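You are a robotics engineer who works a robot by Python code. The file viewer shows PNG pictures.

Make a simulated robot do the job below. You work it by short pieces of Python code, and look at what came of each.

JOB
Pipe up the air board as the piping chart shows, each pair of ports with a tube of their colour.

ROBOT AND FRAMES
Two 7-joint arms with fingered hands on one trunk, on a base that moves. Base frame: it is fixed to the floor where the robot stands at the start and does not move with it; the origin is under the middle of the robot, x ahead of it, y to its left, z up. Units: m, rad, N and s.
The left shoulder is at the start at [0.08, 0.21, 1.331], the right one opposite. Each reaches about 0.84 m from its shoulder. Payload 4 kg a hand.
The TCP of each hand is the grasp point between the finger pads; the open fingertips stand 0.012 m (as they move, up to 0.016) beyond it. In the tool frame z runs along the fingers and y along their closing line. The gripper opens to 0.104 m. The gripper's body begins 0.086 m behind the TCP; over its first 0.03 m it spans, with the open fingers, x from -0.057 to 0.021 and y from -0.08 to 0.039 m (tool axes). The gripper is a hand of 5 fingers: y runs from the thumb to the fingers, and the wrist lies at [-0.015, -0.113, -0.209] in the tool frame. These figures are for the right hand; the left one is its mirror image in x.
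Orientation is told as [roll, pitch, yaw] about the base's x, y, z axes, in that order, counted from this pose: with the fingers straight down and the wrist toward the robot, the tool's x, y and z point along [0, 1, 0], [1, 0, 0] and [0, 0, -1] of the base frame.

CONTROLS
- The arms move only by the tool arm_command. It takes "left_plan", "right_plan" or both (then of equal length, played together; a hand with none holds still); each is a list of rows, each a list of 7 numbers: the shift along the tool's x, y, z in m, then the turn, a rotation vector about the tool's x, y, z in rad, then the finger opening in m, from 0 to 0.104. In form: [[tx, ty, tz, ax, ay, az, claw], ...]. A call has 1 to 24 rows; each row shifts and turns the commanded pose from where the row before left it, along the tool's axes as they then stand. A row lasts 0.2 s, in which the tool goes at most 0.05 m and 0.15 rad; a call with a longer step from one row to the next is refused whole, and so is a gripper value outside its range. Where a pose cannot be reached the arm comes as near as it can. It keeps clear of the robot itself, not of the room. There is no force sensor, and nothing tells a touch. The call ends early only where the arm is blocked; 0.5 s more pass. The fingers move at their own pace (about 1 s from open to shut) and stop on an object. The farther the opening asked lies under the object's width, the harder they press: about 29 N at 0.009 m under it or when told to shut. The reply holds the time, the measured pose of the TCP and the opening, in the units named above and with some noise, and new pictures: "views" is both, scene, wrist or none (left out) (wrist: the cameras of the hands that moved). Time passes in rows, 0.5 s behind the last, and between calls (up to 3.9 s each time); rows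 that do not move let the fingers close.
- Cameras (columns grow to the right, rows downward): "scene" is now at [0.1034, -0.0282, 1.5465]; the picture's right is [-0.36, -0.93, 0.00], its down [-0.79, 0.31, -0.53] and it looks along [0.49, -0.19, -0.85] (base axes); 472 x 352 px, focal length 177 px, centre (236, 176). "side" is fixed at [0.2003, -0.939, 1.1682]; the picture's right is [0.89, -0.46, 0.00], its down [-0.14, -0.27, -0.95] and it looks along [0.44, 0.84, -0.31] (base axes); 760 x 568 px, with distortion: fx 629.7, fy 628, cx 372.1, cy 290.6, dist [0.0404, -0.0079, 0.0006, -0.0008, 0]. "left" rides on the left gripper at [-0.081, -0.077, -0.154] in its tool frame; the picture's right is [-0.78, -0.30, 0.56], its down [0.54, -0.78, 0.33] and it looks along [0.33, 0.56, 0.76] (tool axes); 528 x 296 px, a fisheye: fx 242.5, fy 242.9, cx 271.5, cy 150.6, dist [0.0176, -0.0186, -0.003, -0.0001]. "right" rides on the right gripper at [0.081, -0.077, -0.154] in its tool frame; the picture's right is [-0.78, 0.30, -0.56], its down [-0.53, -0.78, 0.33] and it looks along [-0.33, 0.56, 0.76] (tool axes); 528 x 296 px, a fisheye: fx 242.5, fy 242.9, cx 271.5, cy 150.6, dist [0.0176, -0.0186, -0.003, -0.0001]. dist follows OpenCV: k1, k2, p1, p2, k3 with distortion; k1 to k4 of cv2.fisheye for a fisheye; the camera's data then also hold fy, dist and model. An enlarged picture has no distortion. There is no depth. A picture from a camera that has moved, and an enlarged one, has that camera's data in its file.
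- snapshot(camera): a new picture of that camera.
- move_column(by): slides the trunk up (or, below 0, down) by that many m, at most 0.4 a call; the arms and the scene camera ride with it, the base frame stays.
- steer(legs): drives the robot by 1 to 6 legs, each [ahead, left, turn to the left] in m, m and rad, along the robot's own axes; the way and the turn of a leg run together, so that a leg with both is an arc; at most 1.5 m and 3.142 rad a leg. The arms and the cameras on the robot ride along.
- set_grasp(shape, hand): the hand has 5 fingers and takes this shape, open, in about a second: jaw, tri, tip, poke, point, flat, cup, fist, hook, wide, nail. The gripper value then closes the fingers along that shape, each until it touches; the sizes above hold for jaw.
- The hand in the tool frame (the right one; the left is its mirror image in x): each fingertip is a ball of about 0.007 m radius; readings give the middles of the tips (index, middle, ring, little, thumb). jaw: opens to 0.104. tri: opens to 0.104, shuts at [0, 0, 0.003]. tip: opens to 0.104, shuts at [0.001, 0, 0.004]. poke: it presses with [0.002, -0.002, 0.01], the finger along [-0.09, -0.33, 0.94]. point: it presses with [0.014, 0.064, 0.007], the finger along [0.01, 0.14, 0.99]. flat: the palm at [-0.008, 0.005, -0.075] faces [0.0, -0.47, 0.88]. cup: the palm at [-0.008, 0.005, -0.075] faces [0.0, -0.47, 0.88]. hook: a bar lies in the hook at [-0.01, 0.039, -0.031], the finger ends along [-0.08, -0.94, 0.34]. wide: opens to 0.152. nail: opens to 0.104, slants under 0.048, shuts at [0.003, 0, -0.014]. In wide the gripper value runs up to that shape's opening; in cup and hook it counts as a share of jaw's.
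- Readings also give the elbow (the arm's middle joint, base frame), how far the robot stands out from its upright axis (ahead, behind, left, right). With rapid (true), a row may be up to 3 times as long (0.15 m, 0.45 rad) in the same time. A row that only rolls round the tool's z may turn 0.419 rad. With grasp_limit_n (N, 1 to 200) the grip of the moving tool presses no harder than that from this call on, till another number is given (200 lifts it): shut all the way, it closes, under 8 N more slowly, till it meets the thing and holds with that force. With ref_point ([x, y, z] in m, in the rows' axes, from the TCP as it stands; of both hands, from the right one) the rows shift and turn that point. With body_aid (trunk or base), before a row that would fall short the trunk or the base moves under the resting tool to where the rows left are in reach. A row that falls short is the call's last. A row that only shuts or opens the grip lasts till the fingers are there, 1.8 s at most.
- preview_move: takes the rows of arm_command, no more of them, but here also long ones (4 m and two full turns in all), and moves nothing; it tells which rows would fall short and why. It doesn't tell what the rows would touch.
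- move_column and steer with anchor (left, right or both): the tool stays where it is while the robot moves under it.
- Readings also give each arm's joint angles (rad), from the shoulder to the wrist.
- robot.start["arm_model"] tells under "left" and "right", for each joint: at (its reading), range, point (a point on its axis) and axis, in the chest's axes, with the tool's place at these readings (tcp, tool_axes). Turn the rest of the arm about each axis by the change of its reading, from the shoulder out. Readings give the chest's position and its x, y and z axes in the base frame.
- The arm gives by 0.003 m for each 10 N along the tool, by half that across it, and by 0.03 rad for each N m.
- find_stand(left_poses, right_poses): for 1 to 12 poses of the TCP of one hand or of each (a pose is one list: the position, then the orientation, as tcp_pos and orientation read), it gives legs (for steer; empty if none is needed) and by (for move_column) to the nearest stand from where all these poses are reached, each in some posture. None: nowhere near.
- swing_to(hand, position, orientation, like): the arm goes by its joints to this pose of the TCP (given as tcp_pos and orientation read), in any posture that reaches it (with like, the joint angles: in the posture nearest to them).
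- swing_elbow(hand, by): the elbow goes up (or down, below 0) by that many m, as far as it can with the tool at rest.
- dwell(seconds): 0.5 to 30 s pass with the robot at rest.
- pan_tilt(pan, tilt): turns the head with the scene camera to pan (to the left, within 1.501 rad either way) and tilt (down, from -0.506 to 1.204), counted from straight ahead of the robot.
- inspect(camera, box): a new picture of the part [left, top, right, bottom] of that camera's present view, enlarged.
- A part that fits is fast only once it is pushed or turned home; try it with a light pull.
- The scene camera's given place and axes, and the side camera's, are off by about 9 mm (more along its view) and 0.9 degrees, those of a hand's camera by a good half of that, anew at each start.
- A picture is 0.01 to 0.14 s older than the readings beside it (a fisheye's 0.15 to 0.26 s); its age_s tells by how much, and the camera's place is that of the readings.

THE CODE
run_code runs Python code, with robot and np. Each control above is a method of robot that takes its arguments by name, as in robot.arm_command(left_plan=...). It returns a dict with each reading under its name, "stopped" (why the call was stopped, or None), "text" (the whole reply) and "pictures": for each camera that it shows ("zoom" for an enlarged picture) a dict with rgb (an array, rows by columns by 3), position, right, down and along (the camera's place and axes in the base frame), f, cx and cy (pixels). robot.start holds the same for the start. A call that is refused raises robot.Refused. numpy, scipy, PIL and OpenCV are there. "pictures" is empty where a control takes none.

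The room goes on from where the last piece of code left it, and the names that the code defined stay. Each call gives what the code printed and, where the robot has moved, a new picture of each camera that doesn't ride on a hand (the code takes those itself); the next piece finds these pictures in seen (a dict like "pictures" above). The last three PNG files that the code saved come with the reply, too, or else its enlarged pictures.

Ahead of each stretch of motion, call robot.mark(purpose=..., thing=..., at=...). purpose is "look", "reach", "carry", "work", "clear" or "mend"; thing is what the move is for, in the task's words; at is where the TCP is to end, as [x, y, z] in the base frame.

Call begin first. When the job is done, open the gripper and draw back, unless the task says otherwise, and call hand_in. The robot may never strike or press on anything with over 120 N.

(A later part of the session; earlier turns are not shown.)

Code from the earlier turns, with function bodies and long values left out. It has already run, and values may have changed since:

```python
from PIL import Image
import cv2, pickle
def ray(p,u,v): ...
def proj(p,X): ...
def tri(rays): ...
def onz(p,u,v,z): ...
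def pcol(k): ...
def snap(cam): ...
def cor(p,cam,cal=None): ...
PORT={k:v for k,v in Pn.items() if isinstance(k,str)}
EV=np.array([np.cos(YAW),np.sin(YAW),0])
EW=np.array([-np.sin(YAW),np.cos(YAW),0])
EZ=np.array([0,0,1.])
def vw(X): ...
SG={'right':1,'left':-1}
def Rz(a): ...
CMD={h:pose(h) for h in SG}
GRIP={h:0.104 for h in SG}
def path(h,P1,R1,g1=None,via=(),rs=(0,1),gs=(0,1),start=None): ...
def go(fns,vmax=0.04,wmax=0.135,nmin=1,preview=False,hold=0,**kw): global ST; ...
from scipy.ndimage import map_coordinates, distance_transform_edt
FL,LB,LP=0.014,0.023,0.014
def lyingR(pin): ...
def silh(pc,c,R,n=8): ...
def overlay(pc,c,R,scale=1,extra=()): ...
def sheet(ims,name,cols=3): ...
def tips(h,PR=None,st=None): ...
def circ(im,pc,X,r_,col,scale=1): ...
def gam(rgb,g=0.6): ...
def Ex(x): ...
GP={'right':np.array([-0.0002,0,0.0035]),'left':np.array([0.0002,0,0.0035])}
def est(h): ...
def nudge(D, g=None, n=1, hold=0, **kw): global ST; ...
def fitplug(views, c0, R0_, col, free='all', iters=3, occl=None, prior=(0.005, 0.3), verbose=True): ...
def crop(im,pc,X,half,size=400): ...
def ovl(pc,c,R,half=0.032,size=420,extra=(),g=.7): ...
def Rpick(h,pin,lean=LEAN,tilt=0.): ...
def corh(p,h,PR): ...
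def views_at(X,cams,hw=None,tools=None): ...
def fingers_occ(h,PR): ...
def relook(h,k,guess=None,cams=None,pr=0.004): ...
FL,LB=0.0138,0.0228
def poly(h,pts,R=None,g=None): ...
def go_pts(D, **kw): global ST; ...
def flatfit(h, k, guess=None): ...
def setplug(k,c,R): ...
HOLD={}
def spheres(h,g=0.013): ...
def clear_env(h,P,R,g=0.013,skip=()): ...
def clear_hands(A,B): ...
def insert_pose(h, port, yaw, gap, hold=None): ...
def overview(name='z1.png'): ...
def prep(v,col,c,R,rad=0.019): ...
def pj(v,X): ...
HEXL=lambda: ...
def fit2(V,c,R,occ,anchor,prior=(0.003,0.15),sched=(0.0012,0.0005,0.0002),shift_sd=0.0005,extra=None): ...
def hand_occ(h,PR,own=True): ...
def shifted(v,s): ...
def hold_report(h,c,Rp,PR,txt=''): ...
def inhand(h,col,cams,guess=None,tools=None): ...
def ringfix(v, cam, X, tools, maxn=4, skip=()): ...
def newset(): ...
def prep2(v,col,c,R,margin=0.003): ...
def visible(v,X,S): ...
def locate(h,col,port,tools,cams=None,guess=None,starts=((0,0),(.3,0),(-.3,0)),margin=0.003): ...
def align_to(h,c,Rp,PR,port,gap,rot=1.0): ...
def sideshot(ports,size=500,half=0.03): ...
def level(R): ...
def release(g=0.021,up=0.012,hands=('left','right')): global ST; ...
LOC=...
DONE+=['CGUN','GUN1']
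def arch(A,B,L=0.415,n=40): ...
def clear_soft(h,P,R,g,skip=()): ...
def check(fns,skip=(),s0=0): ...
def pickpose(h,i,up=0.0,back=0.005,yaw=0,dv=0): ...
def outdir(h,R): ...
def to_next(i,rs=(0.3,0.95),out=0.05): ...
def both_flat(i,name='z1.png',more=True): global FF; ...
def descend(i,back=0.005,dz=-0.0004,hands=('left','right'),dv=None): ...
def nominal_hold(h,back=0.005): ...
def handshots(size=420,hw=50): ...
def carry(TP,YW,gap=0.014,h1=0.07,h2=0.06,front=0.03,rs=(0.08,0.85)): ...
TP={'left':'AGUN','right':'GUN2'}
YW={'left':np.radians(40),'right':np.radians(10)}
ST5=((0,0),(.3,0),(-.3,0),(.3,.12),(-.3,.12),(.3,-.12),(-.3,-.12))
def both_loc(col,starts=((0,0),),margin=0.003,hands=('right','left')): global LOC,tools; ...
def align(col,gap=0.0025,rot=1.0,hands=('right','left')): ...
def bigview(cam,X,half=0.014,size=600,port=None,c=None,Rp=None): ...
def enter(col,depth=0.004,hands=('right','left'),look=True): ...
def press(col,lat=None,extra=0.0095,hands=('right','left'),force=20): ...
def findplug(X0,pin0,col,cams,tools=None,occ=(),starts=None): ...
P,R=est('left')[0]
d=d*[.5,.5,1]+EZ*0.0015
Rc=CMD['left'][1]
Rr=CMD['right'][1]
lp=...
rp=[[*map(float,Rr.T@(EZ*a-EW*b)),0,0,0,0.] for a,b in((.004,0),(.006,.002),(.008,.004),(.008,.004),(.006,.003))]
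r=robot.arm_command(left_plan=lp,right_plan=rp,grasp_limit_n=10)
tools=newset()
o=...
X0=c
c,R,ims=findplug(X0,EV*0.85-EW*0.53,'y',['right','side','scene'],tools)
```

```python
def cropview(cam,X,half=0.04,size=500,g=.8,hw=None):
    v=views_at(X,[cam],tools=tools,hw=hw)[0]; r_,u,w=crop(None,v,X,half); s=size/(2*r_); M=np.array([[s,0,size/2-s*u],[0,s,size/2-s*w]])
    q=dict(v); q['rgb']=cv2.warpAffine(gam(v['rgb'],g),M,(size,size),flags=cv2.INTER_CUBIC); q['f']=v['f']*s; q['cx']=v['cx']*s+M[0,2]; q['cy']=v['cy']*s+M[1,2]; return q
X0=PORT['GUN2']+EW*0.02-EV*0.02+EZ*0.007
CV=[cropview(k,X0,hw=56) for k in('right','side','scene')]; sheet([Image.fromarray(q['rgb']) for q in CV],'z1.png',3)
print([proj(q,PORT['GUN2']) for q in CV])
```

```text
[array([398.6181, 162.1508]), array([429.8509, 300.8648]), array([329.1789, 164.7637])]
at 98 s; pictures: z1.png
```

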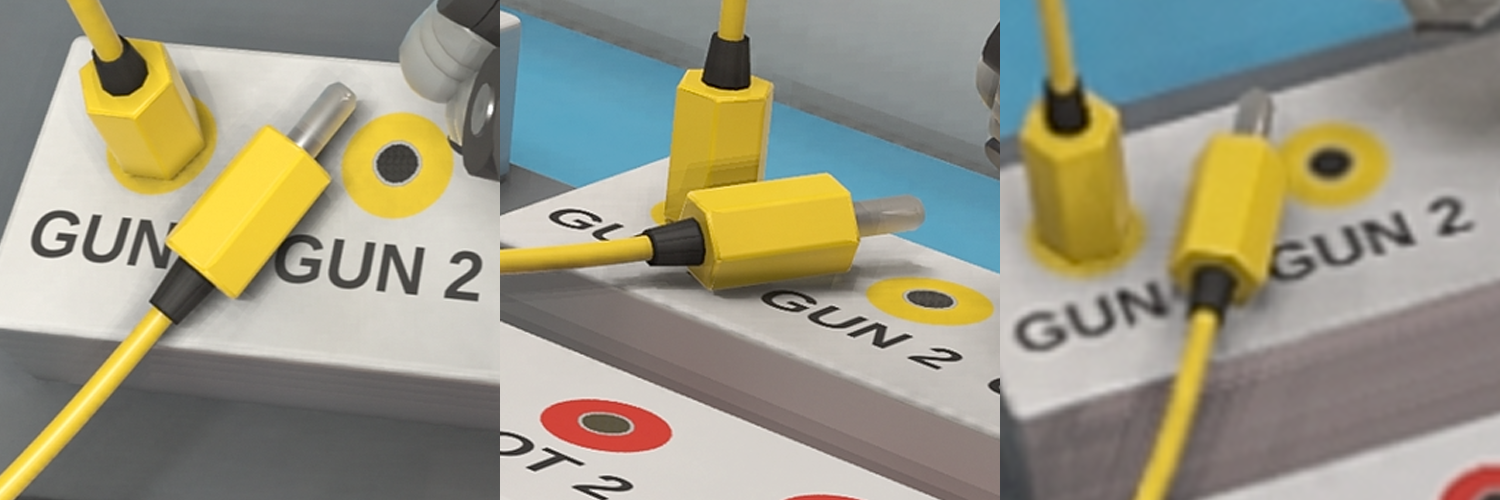

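```python
tip,e1_=tri([ray(CV[0],344,89),ray(CV[1],422,210),ray(CV[2],256,96)]); boot,e2_=tri([ray(CV[0],164,312),ray(CV[1],149,247),ray(CV[2],209,310)])
a=(tip-boot); print(vw(tip-PORT['GUN2']),vw(boot-PORT['GUN2']),np.linalg.norm(a),np.array(e1_+e2_)); a/=np.linalg.norm(a); print(vw(a)); cX=tip-a*(LB/2+LP)
DONE.append('AGUN')
ah=a*[1,1,0]/np.linalg.norm(a[:2]); G=boot-ah*0.004; G[2]=PORT['GUN2'][2]+0.0078
Rg=Rpick('right',ah,lean=np.radians(50)); Pg=G-Rg@GP['right']; print(vw(G),clear_env('right',Pg,Rg,0.014),clear_soft('right',Pg,Rg,0.014))
PlP,RlP=pickpose('left',6,up=0.09)
P0l,R0l=CMD['left']; P0r,R0r=CMD['right']
fn={'left':path('left',PlP,RlP,0.023,via=[P0l+outdir('left',R0l)*0.05+EZ*0.03,P0l+EW*0.10+EZ*0.08-EV*0.08,PlP+EZ*0.05],rs=(0.35,1)),
    'right':path('right',Pg+EZ*0.022,Rg,0.016,via=[P0r+EZ*0.03-EV*0.05,Pg+EZ*0.07-EV*0.04-EW*0.03],rs=(0.05,.9))}
check(fn); go(fn,preview=True)
```

```text
[0.0079 0.009  0.0108] [-0.0309  0.0308  0.0072] 0.044711612618228216 [0.0006 0.0005 0.0002 0.0003 0.0006 0.0007]
[ 0.8698 -0.4867  0.0815]
[ 0.7899 -0.4281  0.808 ] (np.float64(-0.0006654251507200934), 'GUN') (np.float64(0.02404324926428012), 'arch0')
hands apart 0.178 s=0.73 {'right': '0.0122 GUN1 s=1.00 / 0.0173 arch0 s=1.00', 'left': "0.0015 AGUN s=0.00 / 0.0755 (6, 'L') s=1.00"}
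19 rows: every row is in reach
left fingertips at the last pose, as now bent (base frame): [[0.508, 0.014, 0.853], [0.491, -0.026, 0.89], [0.487, -0.024, 0.908], [0.486, -0.023, 0.921], [0.472, 0.008, 0.854]]
right fingertips at the last pose, as now bent (base frame): [[0.84, -0.313, 0.827], [0.81, -0.306, 0.868], [0.813, -0.31, 0.886], [0.815, -0.312, 0.9], [0.845, -0.318, 0.835]]
at 101 s; pictures: scene, side
```

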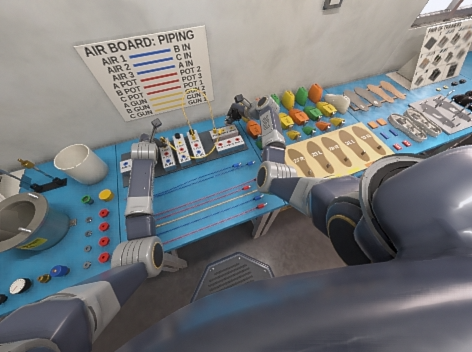

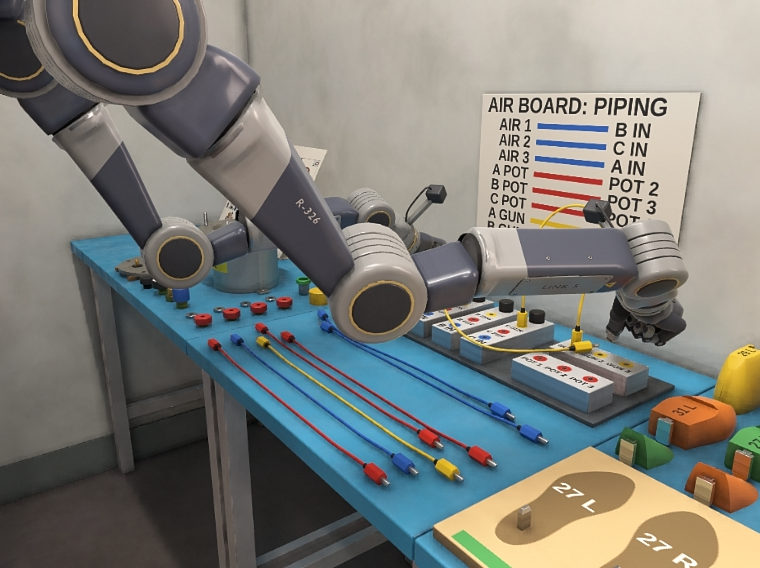

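```python
perp=np.cross(EZ,ah); Rg=Rpick('right',ah,lean=np.radians(58)); IT=np.array([0,0.018,0.004])
I1=cX-a*0.007+perp*0.0122+EZ*0.0075; Pg=I1-Rg@IT
print(vw(I1-PORT['GUN1']),clear_env('right',Pg,Rg,0.021),clear_soft('right',Pg,Rg,0.021))
fn['right']=path('right',Pg+EZ*0.018-perp*0.002-ah*0.003,Rg,0.021,via=[P0r+EZ*0.03-EV*0.05,Pg+EZ*0.06-EV*0.05-EW*0.04],rs=(0.05,.9))
check(fn)
robot.mark(purpose='mend',thing='loose plug of the second yellow tube',at=[float(x) for x in cX])
r=go(fn,hold=1); tools=newset()
CV=[cropview(k,cX+EZ*0.008,hw=56) for k in('right','side','scene')]; T=tips('right',tools['right']); ims=[]
for q in CV:
    im=overlay(q,cX,lyingR(a)); circ(im,q,T[0],.0075,'cyan'); circ(im,q,T[4],.0075,'cyan'); ims.append(im)
sheet(ims+sideshot(['AGUN']),'z1.png',4); print('index',vw(T[0]-I1)*1000)
```

```text
[-0.0144 -0.0066  0.0157] (np.float64(0.0001322281018079699), 'GUN1') (np.float64(0.012274647238563365), 'arch0')
hands apart 0.191 s=0.70 {'right': '0.0077 GUN1 s=1.00 / 0.0098 arch0 s=1.00', 'left': "0.0015 AGUN s=0.00 / 0.0755 (6, 'L') s=1.00"}
left 21 rows; at [ 0.4884 -0.0615  0.8563] err mm [ 2.3  0.8 -2.9] rot [-0.    -0.005  0.001] open 0.0234 q [-0.424, -0.084, -0.328, 1.833, -1.131, -1.651, 0.243]
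right 21 rows; at [ 0.7945 -0.4418  0.8343] err mm [-0.2 -2.  -1.7] rot [ 0.002  0.004 -0.002] open 0.017 q [0.035, 0.396, -0.101, 1.22, 0.34, -0.503, -1.541]
index [-3.9344 -2.0255 16.4219]
at 107 s; pictures: scene, side, z1.png
```

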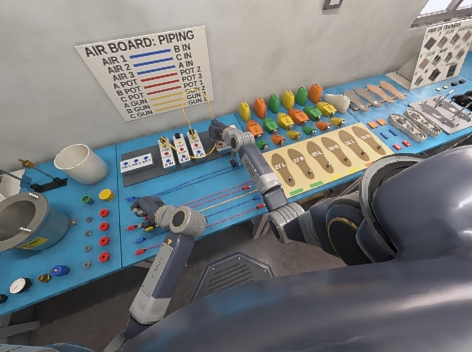

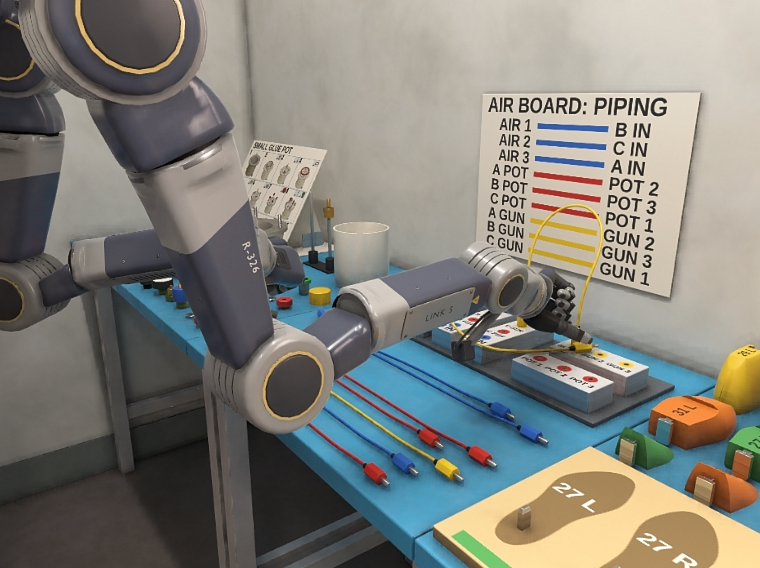

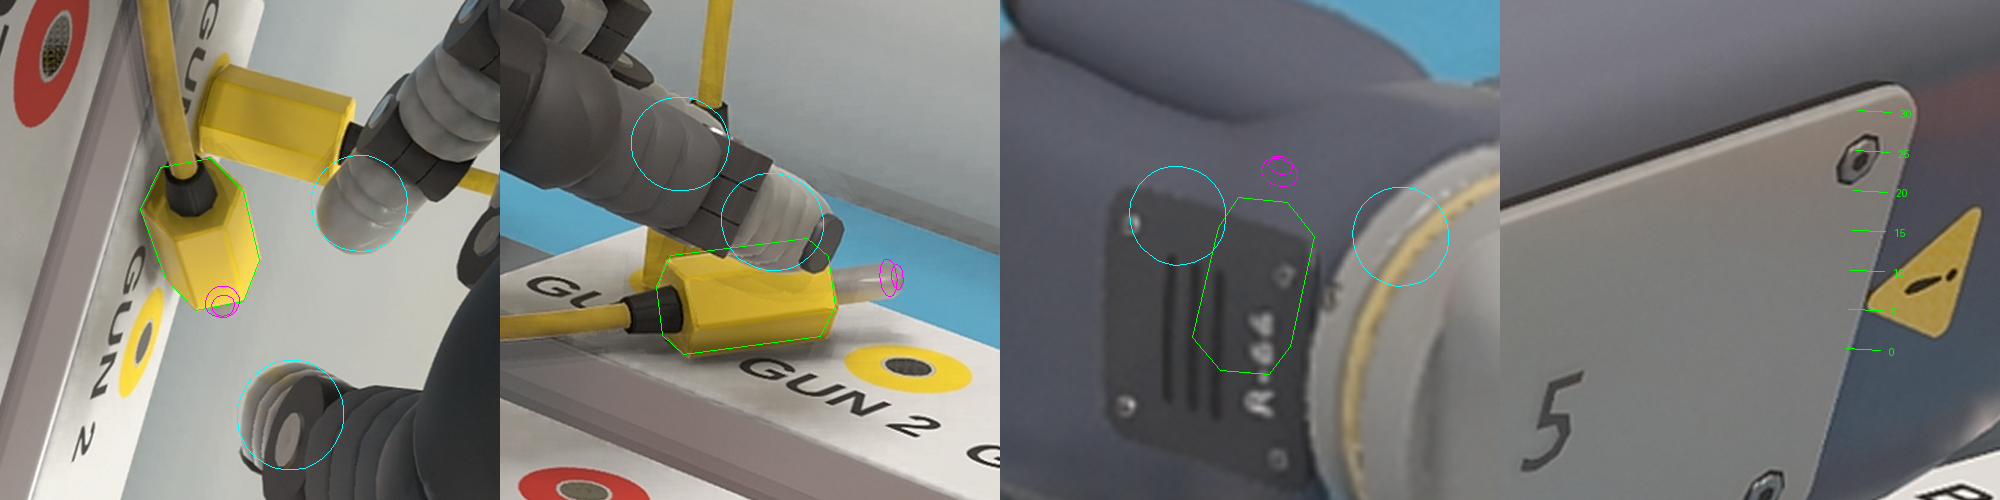

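```python
CMD['right']=tools['right']; P=CMD['right'][0]; A=P+(I1-T[0])-perp*0.0005
r=go_pts({'right':[P+(A-P)*[.6,.6,.5],A,A-perp*0.004,A-perp*0.009,A-perp*0.012]}); tools=newset()
CV=[cropview(k,cX-perp*0.01,hw=56) for k in('right','side')]; T=tips('right',tools['right']); ims=[]
for q in CV:
    im=overlay(q,cX-perp*0.01,lyingR(a)); circ(im,q,T[0],.0075,'cyan'); circ(im,q,T[4],.0075,'cyan'); ims.append(im)
sheet(ims,'z1.png',2); print(r['right_fingertips'][0::4])
```

```text
right at [ 0.7925 -0.4507  0.8185] err mm [ 0.  -0.5  0.6] rot [ 0.001  0.    -0.001] open 0.0171 
[[0.0, 0.0177, 0.0038], [-0.0004, -0.0179, 0.0028]]
at 109 s; pictures: scene, side, z1.png
```

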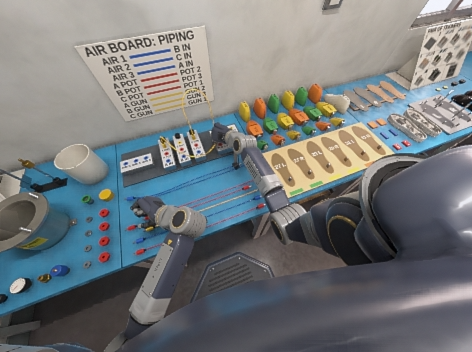

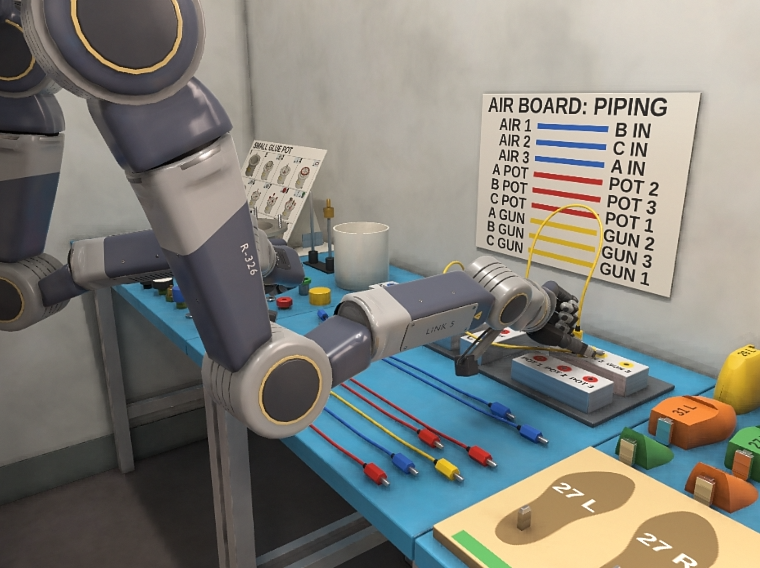

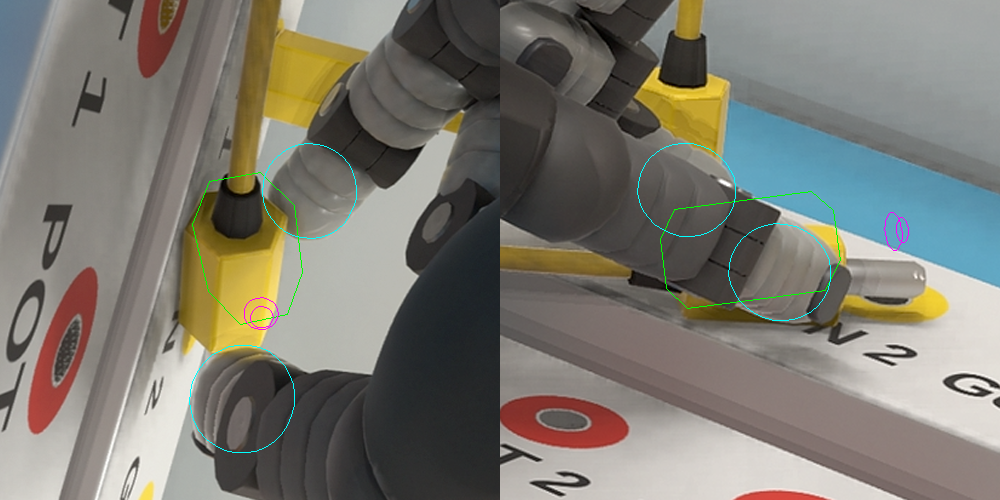

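```python
zb=PORT['GUN2'][2]+0.0069
tip=onz(CV[1],424,278,zb); print('tip',vw(tip-PORT['GUN2']))
o,d=ray(CV[0],241,187); ts=np.linspace(.12,.22,1001); X=o+np.outer(ts,d); j=np.argmin(np.abs(np.linalg.norm(X-tip,axis=1)-0.0447)); boot=X[j]; print('boot',vw(boot-PORT['GUN2']))
a=(tip-boot)*[1,1,0]; a/=np.linalg.norm(a); cX=tip-a*(LB/2+LP); print(vw(a),vw(cX-PORT['GUN2']))
V=views_at(cX,['right','side'],hw=56,tools=tools)
for v in V: prep2(v,'y',cX,lyingR(a),0.002)
c,R,sh,cost,q=fit2(V,cX,lyingR(a),hand_occ('right',tools['right']),(cX,lyingR(a)),prior=(0.001,0.05),shift_sd=np.array([.001,.0003]))
print(q,vw(c-PORT['GUN2']),vw(R[:,2]),R[2],sh); sheet([overlay(x,c,R) for x in CV],'z1.png',2)
ah=R[:,2]*[1,1,0]; ah/=np.linalg.norm(ah); Rg=Rpick('right',ah); Pg=np.r_[c[:2],zb]-ah*0.0045-Rg@GP['right']; print(clear_env('right',Pg,Rg,0.021),clear_soft('right',Pg,Rg,0.021),vw(Pg-tools['right'][0]))
```

```text
tip [-0.0026 -0.0081  0.0069]
boot [-0.0352  0.0224  0.0072]
[ 0.7298 -0.6836 -0.    ] [-0.0211  0.0092  0.0069]
0.7407407407407407 [-0.0219  0.0081  0.007 ] [ 0.7139 -0.7002  0.0095] [0.0446 0.999  0.0095] [[0.0001 0.0001]
 [0.     0.    ]]
(np.float64(-0.0015414410842864365), 'GUN') (np.float64(0.005149528228984932), 'arch0') [ 0.0048  0.0028 -0.0089]
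at 109 s; pictures: z1.png
```

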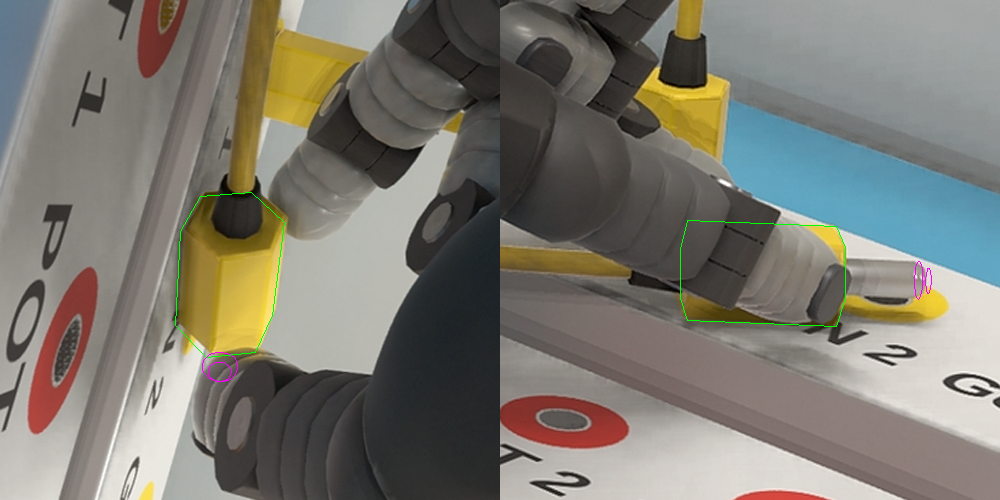

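```python
S=spheres('right',0.021); X=Pg+S[:,:3]@Rg.T-PORT['GUN1']; print('to GUN1 plug',(np.hypot(np.maximum(np.hypot(X[:,0],X[:,1])-.008,0),np.maximum(X[:,2]-.024,0))-S[:,3]).min())
CMD['right']=tools['right']
r=go({'right':path('right',Pg-EZ*0.0003,Rg,via=[Pg+EZ*0.009,Pg+EZ*0.005],rs=(0,.6))},nmin=3,hold=1); tools=newset()
V=views_at(c,['right','side'],hw=56,tools=tools)
for v in V: prep2(v,'y',c,R,0.002)
c,R,sh,cost,q=fit2(V,c,R,hand_occ('right',tools['right']),(c,R),prior=(0.001,0.05),shift_sd=np.array([.001,.0003])); T=tips('right',tools['right'])
F=np.array([R[:,2],np.cross(EZ,R[:,2]),EZ]); print(q,sh,'index',F@(T[0]-c)*1000,'thumb',F@(T[4]-c)*1000)
sheet([ovl(v,c,R,extra=[(T[0],.0075),(T[4],.0075)]) for v in V],'z1.png',2)
```

```text
to GUN1 plug 0.00018195377672493816
right 5 rows; at [ 0.7969 -0.4482  0.8092] err mm [-0.2 -0.7  0.5] rot [ 0.001 -0.004  0.003] open 0.0208 q [-0.267, 0.44, 0.204, 1.107, -0.316, -0.45, -0.915]
0.9523809523809523 [[-0.0006  0.0001]
 [ 0.     -0.0001]] index [-3.2287 18.5048 -1.6118] thumb [ -4.1755 -17.1635  -1.4371]
at 110 s; pictures: scene, side, z1.png
```

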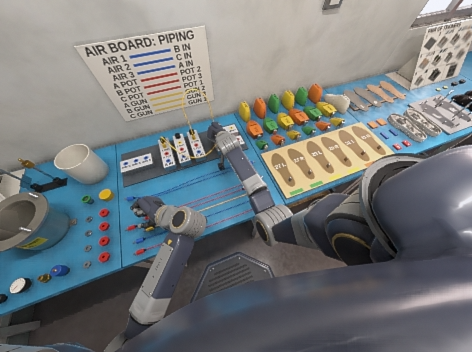

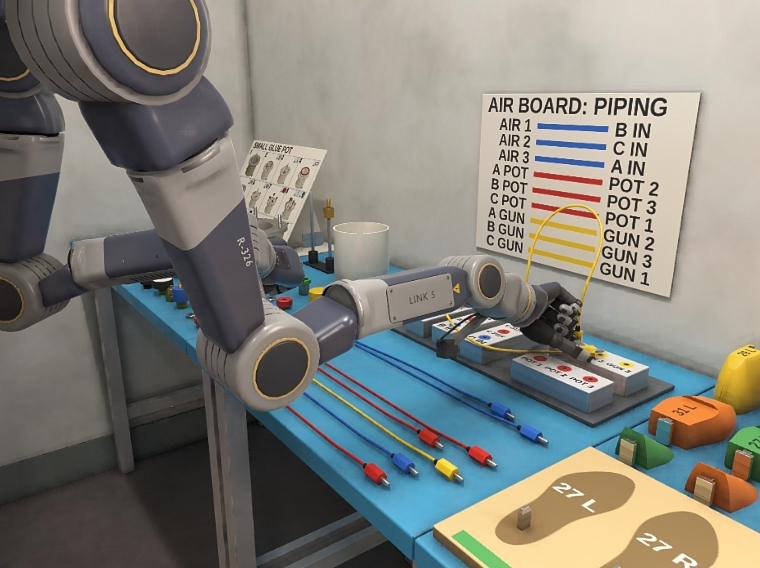

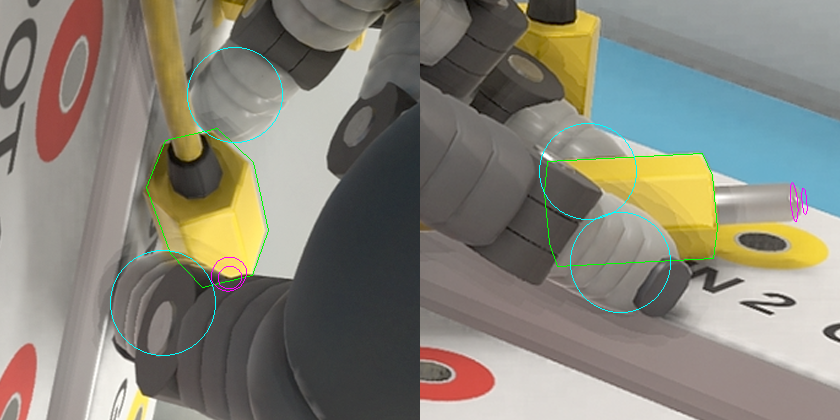

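```python
CMD['right']=tools['right']
r=nudge({'right':EZ*0.0008},g=0.0,grasp_limit_n=6); tools=newset(); print(r['right_fingertips'][0::4])
V=views_at(c,['right','side'],hw=56,tools=tools)
for v in V: prep2(v,'y',c,R,0.002)
c,R,sh,cost,q=fit2(V,c,R,hand_occ('right',tools['right']),(c,R),prior=(0.0015,0.08),shift_sd=np.array([.001,.0003])); hold_report('right',c,R,tools['right'],'q %.2f'%q)
sheet([ovl(shifted(v,s),c,R) for v,s in zip(V,sh)],'z1.png',2)
CMD['right']=tools['right']; P0r=CMD['right'][0]; YW['right']=np.radians(5)
P,Rt=insert_pose('right','GUN2',YW['right'],0.014)
fn={'right':path('right',P,Rt,via=[P0r+EZ*0.03-EV*0.01-EW*0.01,P0r+EZ*0.08-EV*0.04-EW*0.07,P+EZ*0.04-EV*0.01-EW*0.02],rs=(0.08,.85))}
check(fn); go(fn,preview=True)
```

```text
right asked [0.  0.  0.8] moved [0.5 1.9 0.4] rot [-0.001  0.001 -0.002] open 0.0082 
[[-0.0002, 0.0138, 0.0058], [-0.0005, -0.0131, 0.0034]]
right q 0.97 centre [-3.9  0.7  6.4] tip [-20.9   1.3  25.3] pivot 42.1 skew 1.3 roll -3 | world axis [ 0.725 -0.677  0.126]
hands apart 0.190 s=0.08 {'right': '-0.0009 GUN s=0.00 / 0.0051 arch0 s=0.00', 'left': "0.0959 table s=0.00 / 0.0755 (6, 'L') s=0.00"}
16 rows: every row is in reach
right fingertips at the last pose, as now bent (base frame): [[0.895, -0.338, 0.843], [0.881, -0.385, 0.882], [0.878, -0.401, 0.877], [0.878, -0.414, 0.873], [0.868, -0.341, 0.846]]
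at 112 s; pictures: scene, side, z1.png
```

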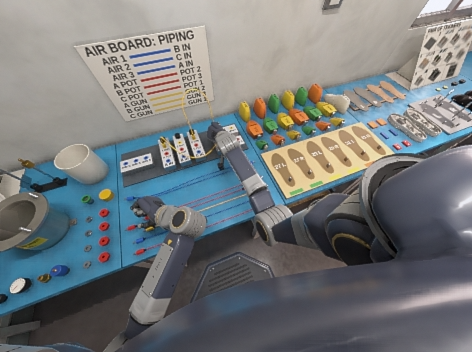

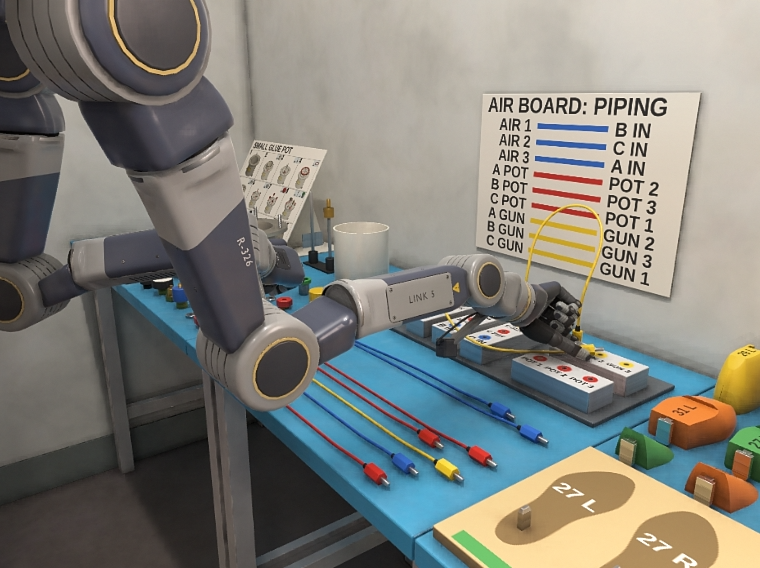

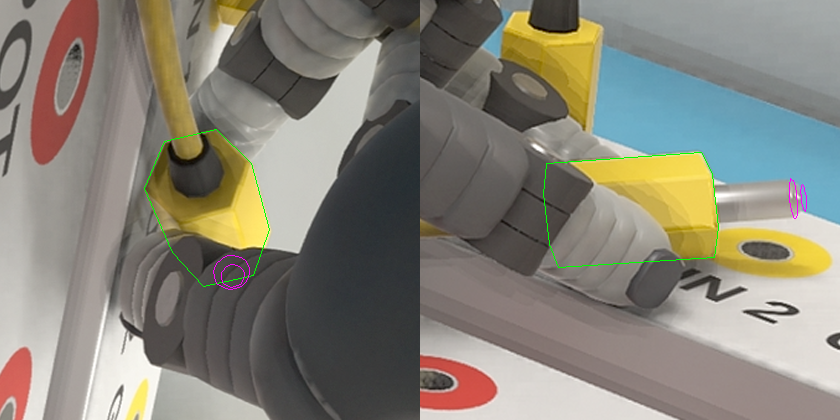

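```python
r=go(fn,hold=1); print(r['right_fingertips'][0::4]); both_loc('y',ST5,0.005,hands=('right',)); overview('z2.png')
```

```text
right 17 rows; at [ 0.824  -0.4614  0.846 ] err mm [ 0.4  0.7 -1. ] rot [-0.001  0.     0.   ] open 0.0081 q [0.068, 0.951, 0.672, 0.564, 0.372, -1.08, -0.375]
[[0.0011, 0.0152, 0.0056], [-0.0004, -0.0132, 0.0032]]
right q 0.93 centre [-3.8  1.5  5.9] tip [-20.9   2.   24.6] pivot 42.5 skew 1.0 roll -2 | world axis [-0.005 -0.009 -1.   ]
   GUN2 tip offset mm [ 1.7 -0.2 12.8] views ['right', 'side', 'scene'] shifts [[-0.8, 0.2], [0.1, 0.2], [0.1, -0.3]]
at 116 s; pictures: scene, side, z1.png, z2.png
```

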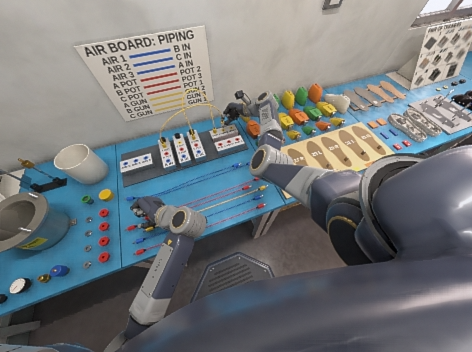

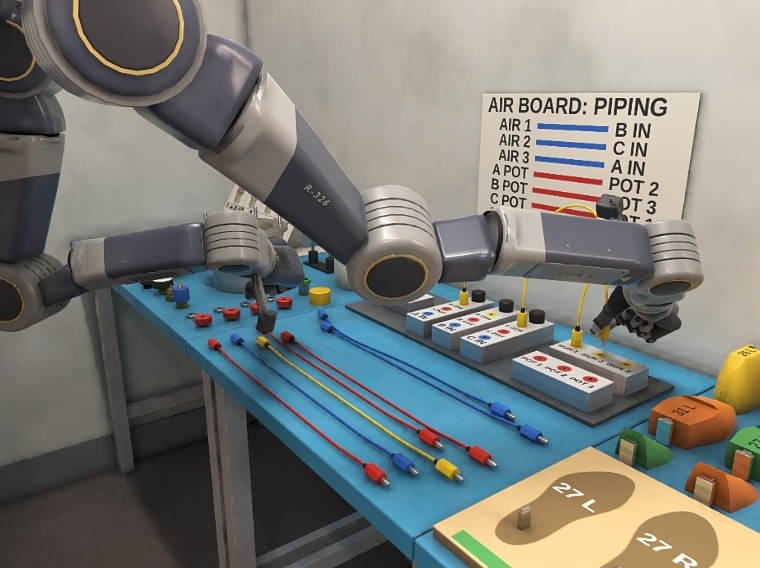

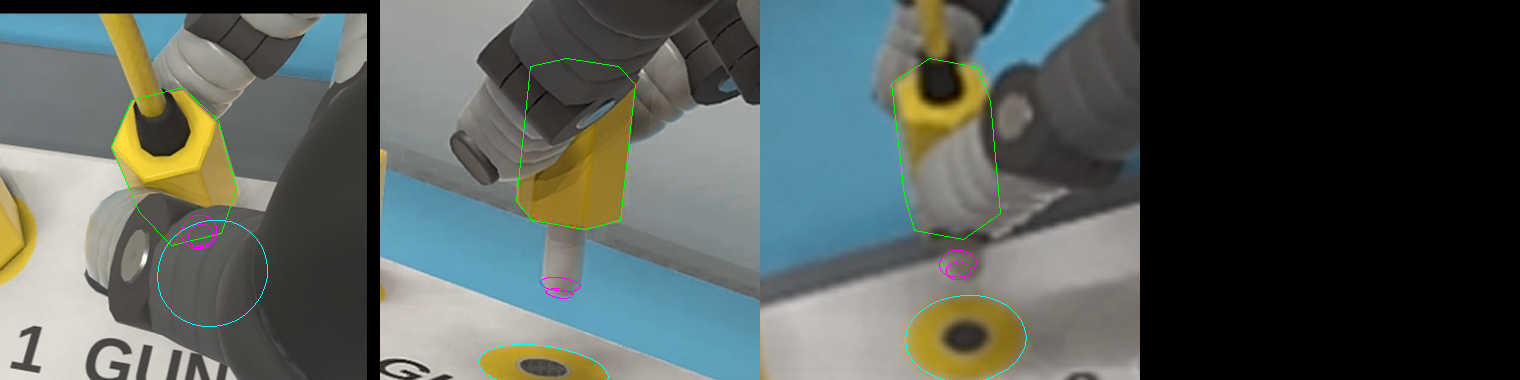

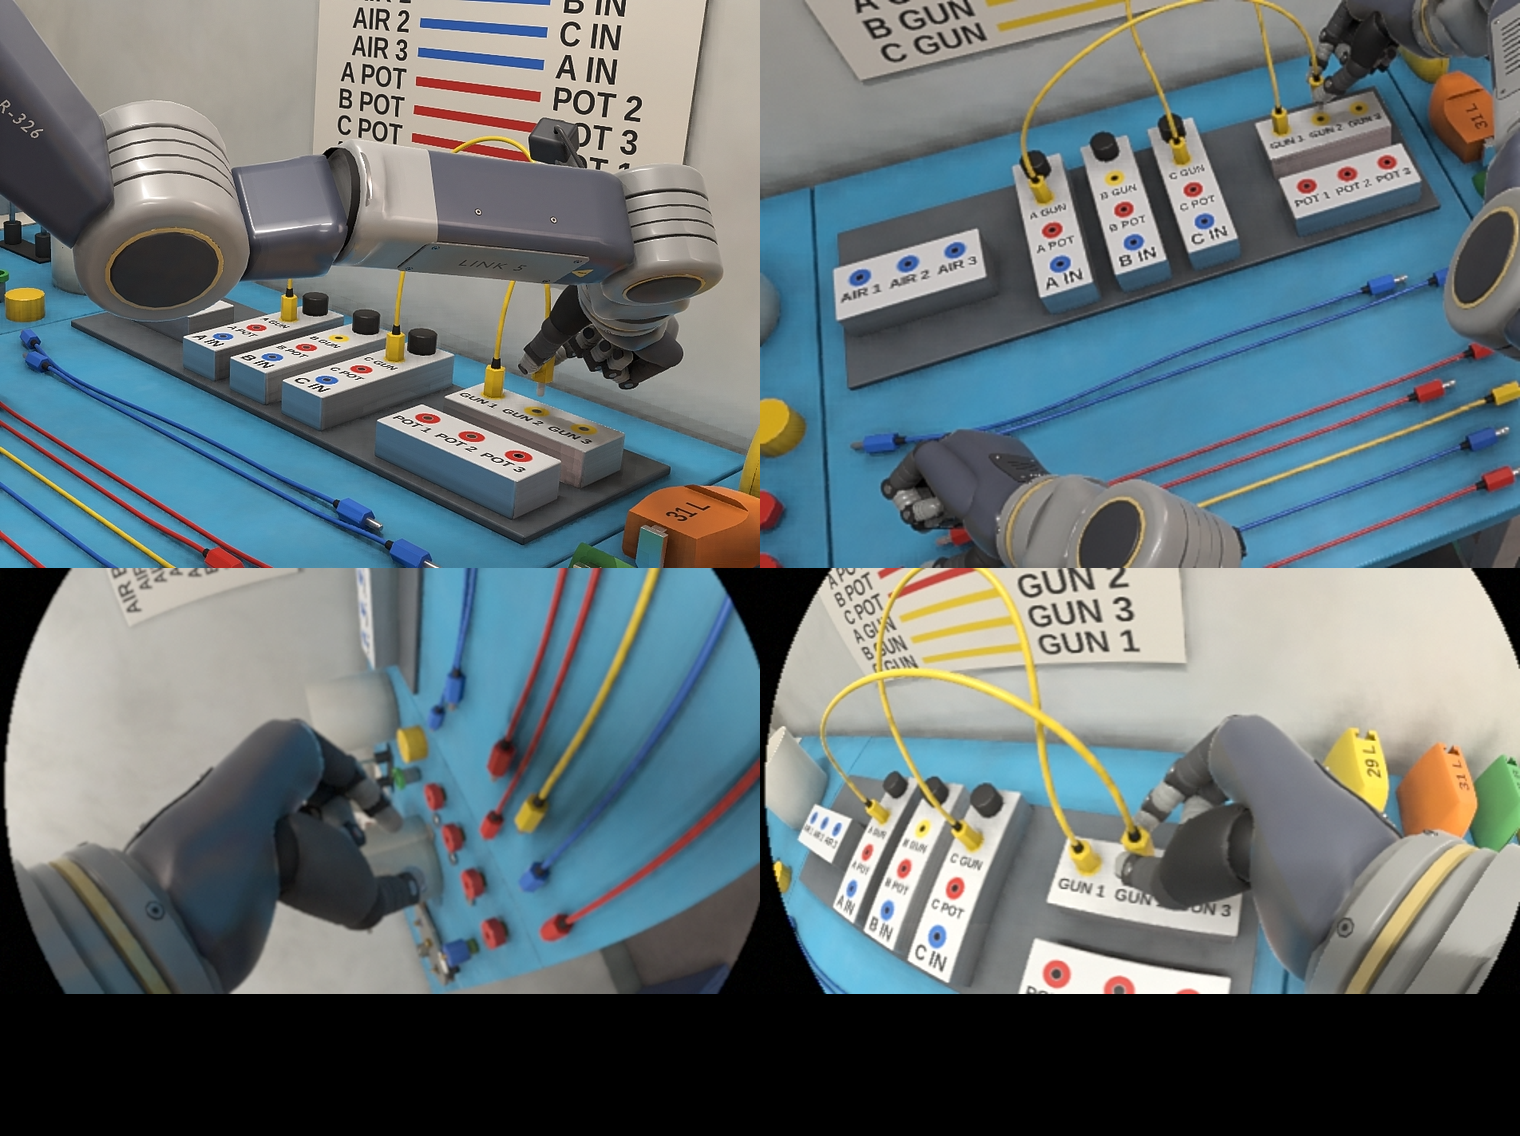

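```python
robot.mark(purpose='work',thing='yellow plug into GUN 2',at=[float(x) for x in PORT['GUN2']+EZ*0.02])
align('y',hands=('right',))
def seat(k,show=True):
    # depth of a released plug from the side camera: only height and roll are free
    c0=PORT[k]+EZ*(LB/2+0.001); v=views_at(c0,['side'])[0]; prep(v,pcol(k),c0,np.eye(3)); an=np.linspace(0,2*np.pi,24,endpoint=False)
    v['ign']=np.zeros(v['D'].shape,np.uint8); cv2.fillConvexPoly(v['ign'],cv2.convexHull(pj(v,PORT[k]+0.0112*np.c_[np.cos(an),np.sin(an),0*an]).astype(np.int32)),1)
    best=None
    for gap in np.arange(-.001,.008,.0001):
        for ro in np.radians(np.arange(0,60,5)):
            c=PORT[k]+EZ*(LB/2+gap); R=Rz(ro)@np.diag([1.,-1,-1]); X=c+silh(v,c,R,6)@R.T
            X=X[visible(v,X,[(c+EZ*(LB/2+z),.0045) for z in(.002,.006,.011)])]; e=np.minimum(np.abs(map_coordinates(v['D'],pj(v,X)[:,::-1].T,order=1,mode='nearest'))*v['mm'],.0008).mean()
            if best is None or e<best[0]: best=(e,gap,c,R)
    print(k,'gap mm %.1f  fit %.2f'%(best[1]*1000,best[0]*1000)); return ovl(v,best[2],best[3],0.022,380)
sheet([seat(k) for k in('AGUN','CGUN','GUN1')]+[bigview('side',PORT['GUN2']+EZ*.006,0.016,380,port='GUN2')],'z2.png',4)
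```

```text
hands apart 0.383 s=1.00 {'right': '0.0237 GUN s=1.00 / 0.0317 arch0 s=0.00', 'left': "0.0959 table s=0.00 / 0.0755 (6, 'L') s=0.00"}
right 3 rows; at [ 0.8228 -0.4634  0.8351] err mm [ 0.  -1.4  0.1] rot [-0.003  0.003 -0.   ] open 0.0081 q [0.084, 0.949, 0.679, 0.522, 0.387, -1.054, -0.41]
right q 0.87 centre [-3.6  1.8  6.3] tip [-20.6   2.7  25.2] pivot 42.1 skew 2.0 roll -2 | world axis [ 0.014  0.004 -1.   ]
   GUN2 tip offset mm [ 1.2 -0.9  2.4] views ['right', 'side', 'scene'] shifts [[-1.0, -0.0], [0.1, 0.2], [0.2, -0.2]]
AGUN gap mm 0.9  fit 0.11
CGUN gap mm 0.9  fit 0.10
GUN1 gap mm 1.2  fit 0.13
at 117 s; pictures: scene, side, z1.png, z2.png
```

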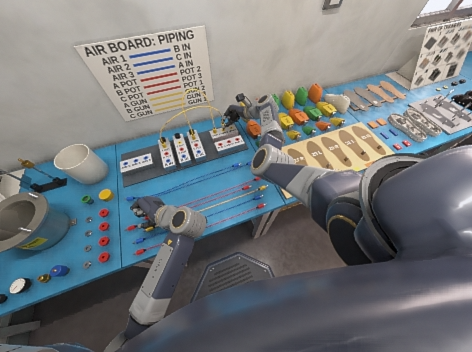

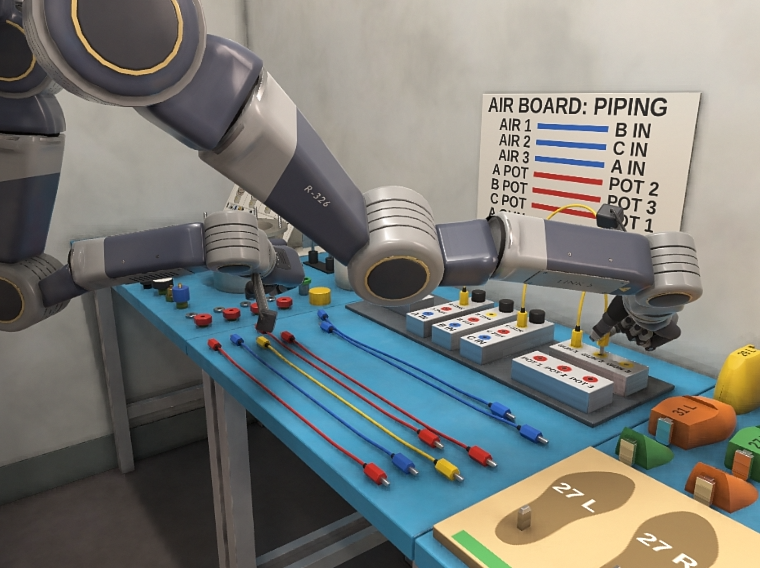

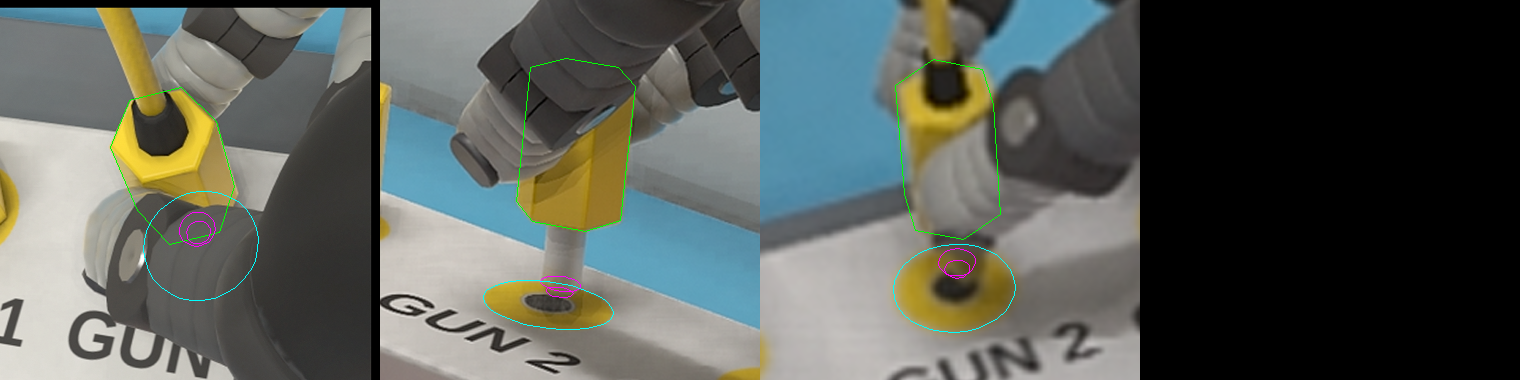

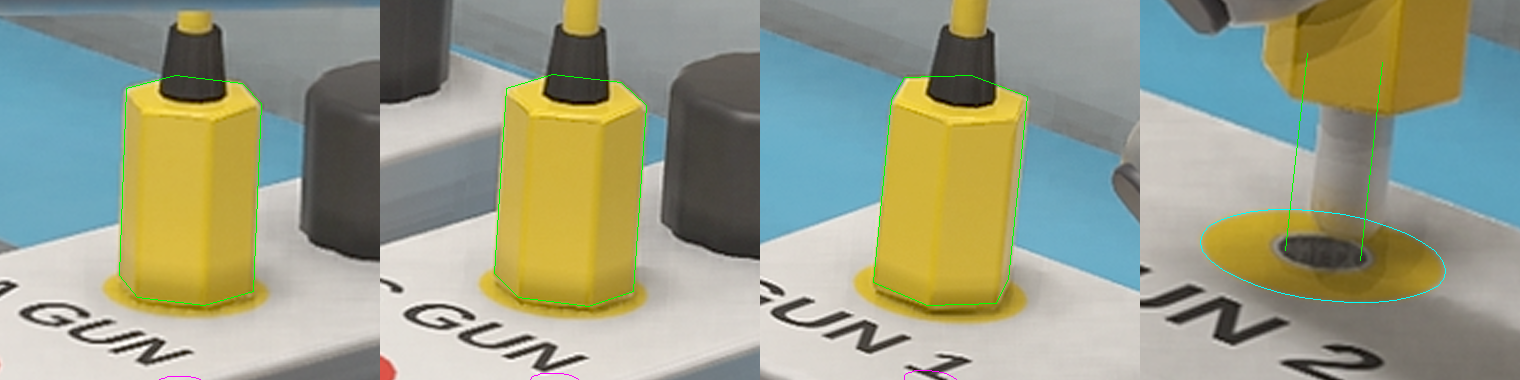

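```python
def enter(col,depth=0.008,hands=('right','left'),look=True):
    D={}
    for h in hands:
        CMD[h]=tools[h]; off=LOC[h][3]; P=tools[h][0]-off*[1,1,0]
        D[h]=[P-EZ*max(0,off[2]-0.0015),P-EZ*(off[2]+0.0005),P-EZ*(off[2]+0.004),P-EZ*(off[2]+depth)]
    r=go_pts(D); print(r['left_fingertips'][0::4],r['right_fingertips'][0::4])
    if look: both_loc(col,hands=hands,starts=((0,0),(.2,0),(-.2,0)))
LOC['right']=(*LOC['right'][:3],LOC['right'][3]+EV*0.0001-EW*0.0002)
enter('y',hands=('right',))
```

```text
right at [ 0.8215 -0.463   0.8294] err mm [-0.6 -0.7  4.7] rot [ 0.006  0.    -0.002] open 0.0082 
[[-0.0004, 0.0179, 0.0041], [-0.0005, -0.0184, 0.0034]] [[0.0011, 0.0152, 0.0056], [0.0013, -0.0118, 0.0035]]
right q 0.95 centre [-1.8  1.5  4.3] tip [-18.5   2.6  23.4] pivot 41.2 skew 2.5 roll -4 | world axis [ 0.027  0.024 -0.999]
   GUN2 tip offset mm [ 0.3  0.2 -1. ] views ['right', 'side', 'scene'] shifts [[-0.7, 0.2], [0.1, 0.1], [0.1, -0.2]]
at 118 s; pictures: scene, side, z1.png
```

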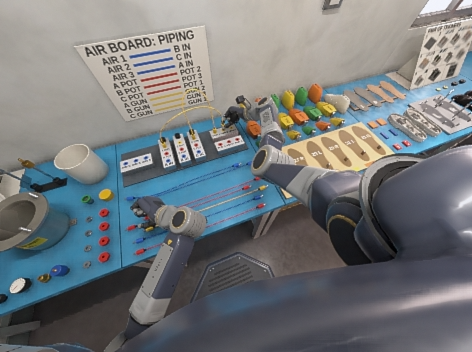

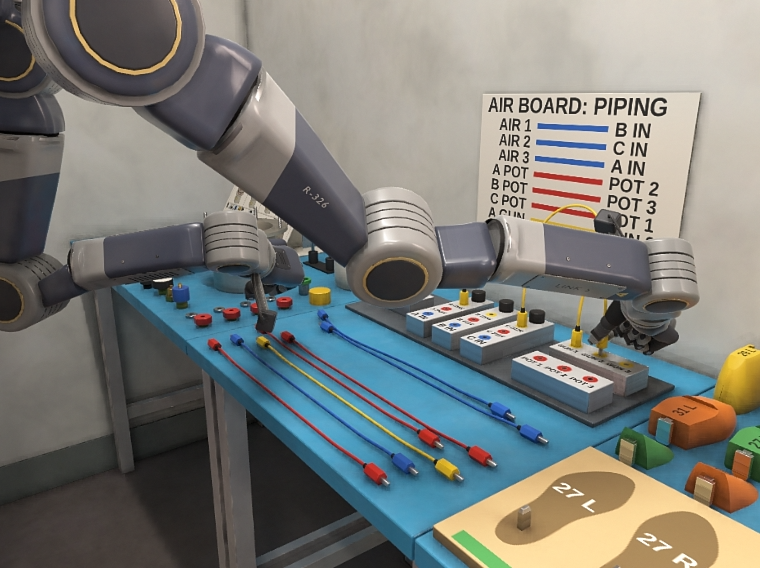

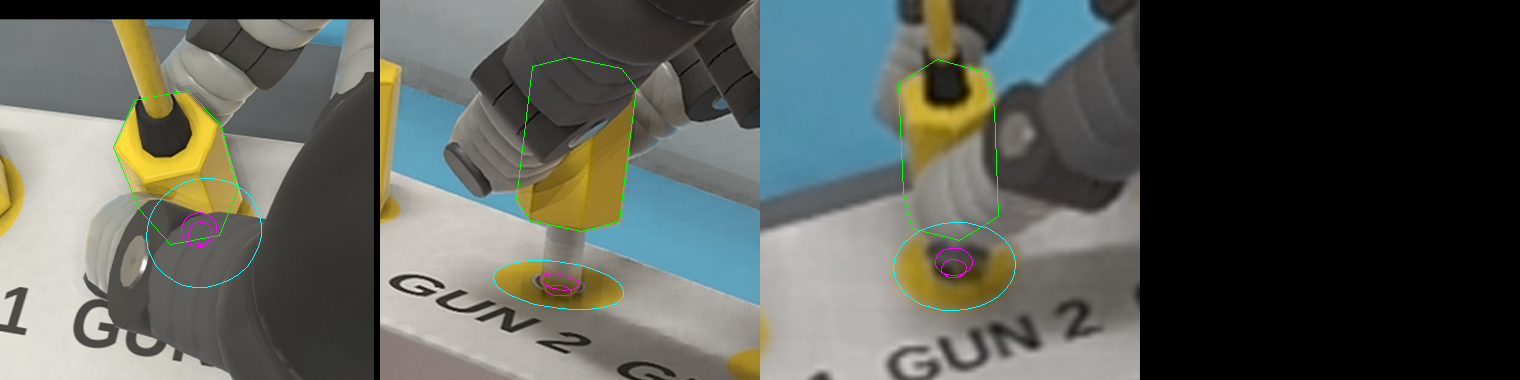

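```python
sheet([bigview('side',PORT['GUN2']+EZ*.006,0.012,700,port='GUN2'),bigview('scene',PORT['GUN2']+EZ*.003,0.012,700,port='GUN2')],'z1.png',2)
for cam in('side','scene'):
    p=cor(snap(cam),cam); rt=np.cross(PORT['GUN2']-p['position'],EZ); print(cam,vw(rt/np.linalg.norm(rt)))
```

```text
side [ 0.5461 -0.8377  0.    ]
scene [-0.2731 -0.962   0.    ]
at 118 s; pictures: z1.png
```

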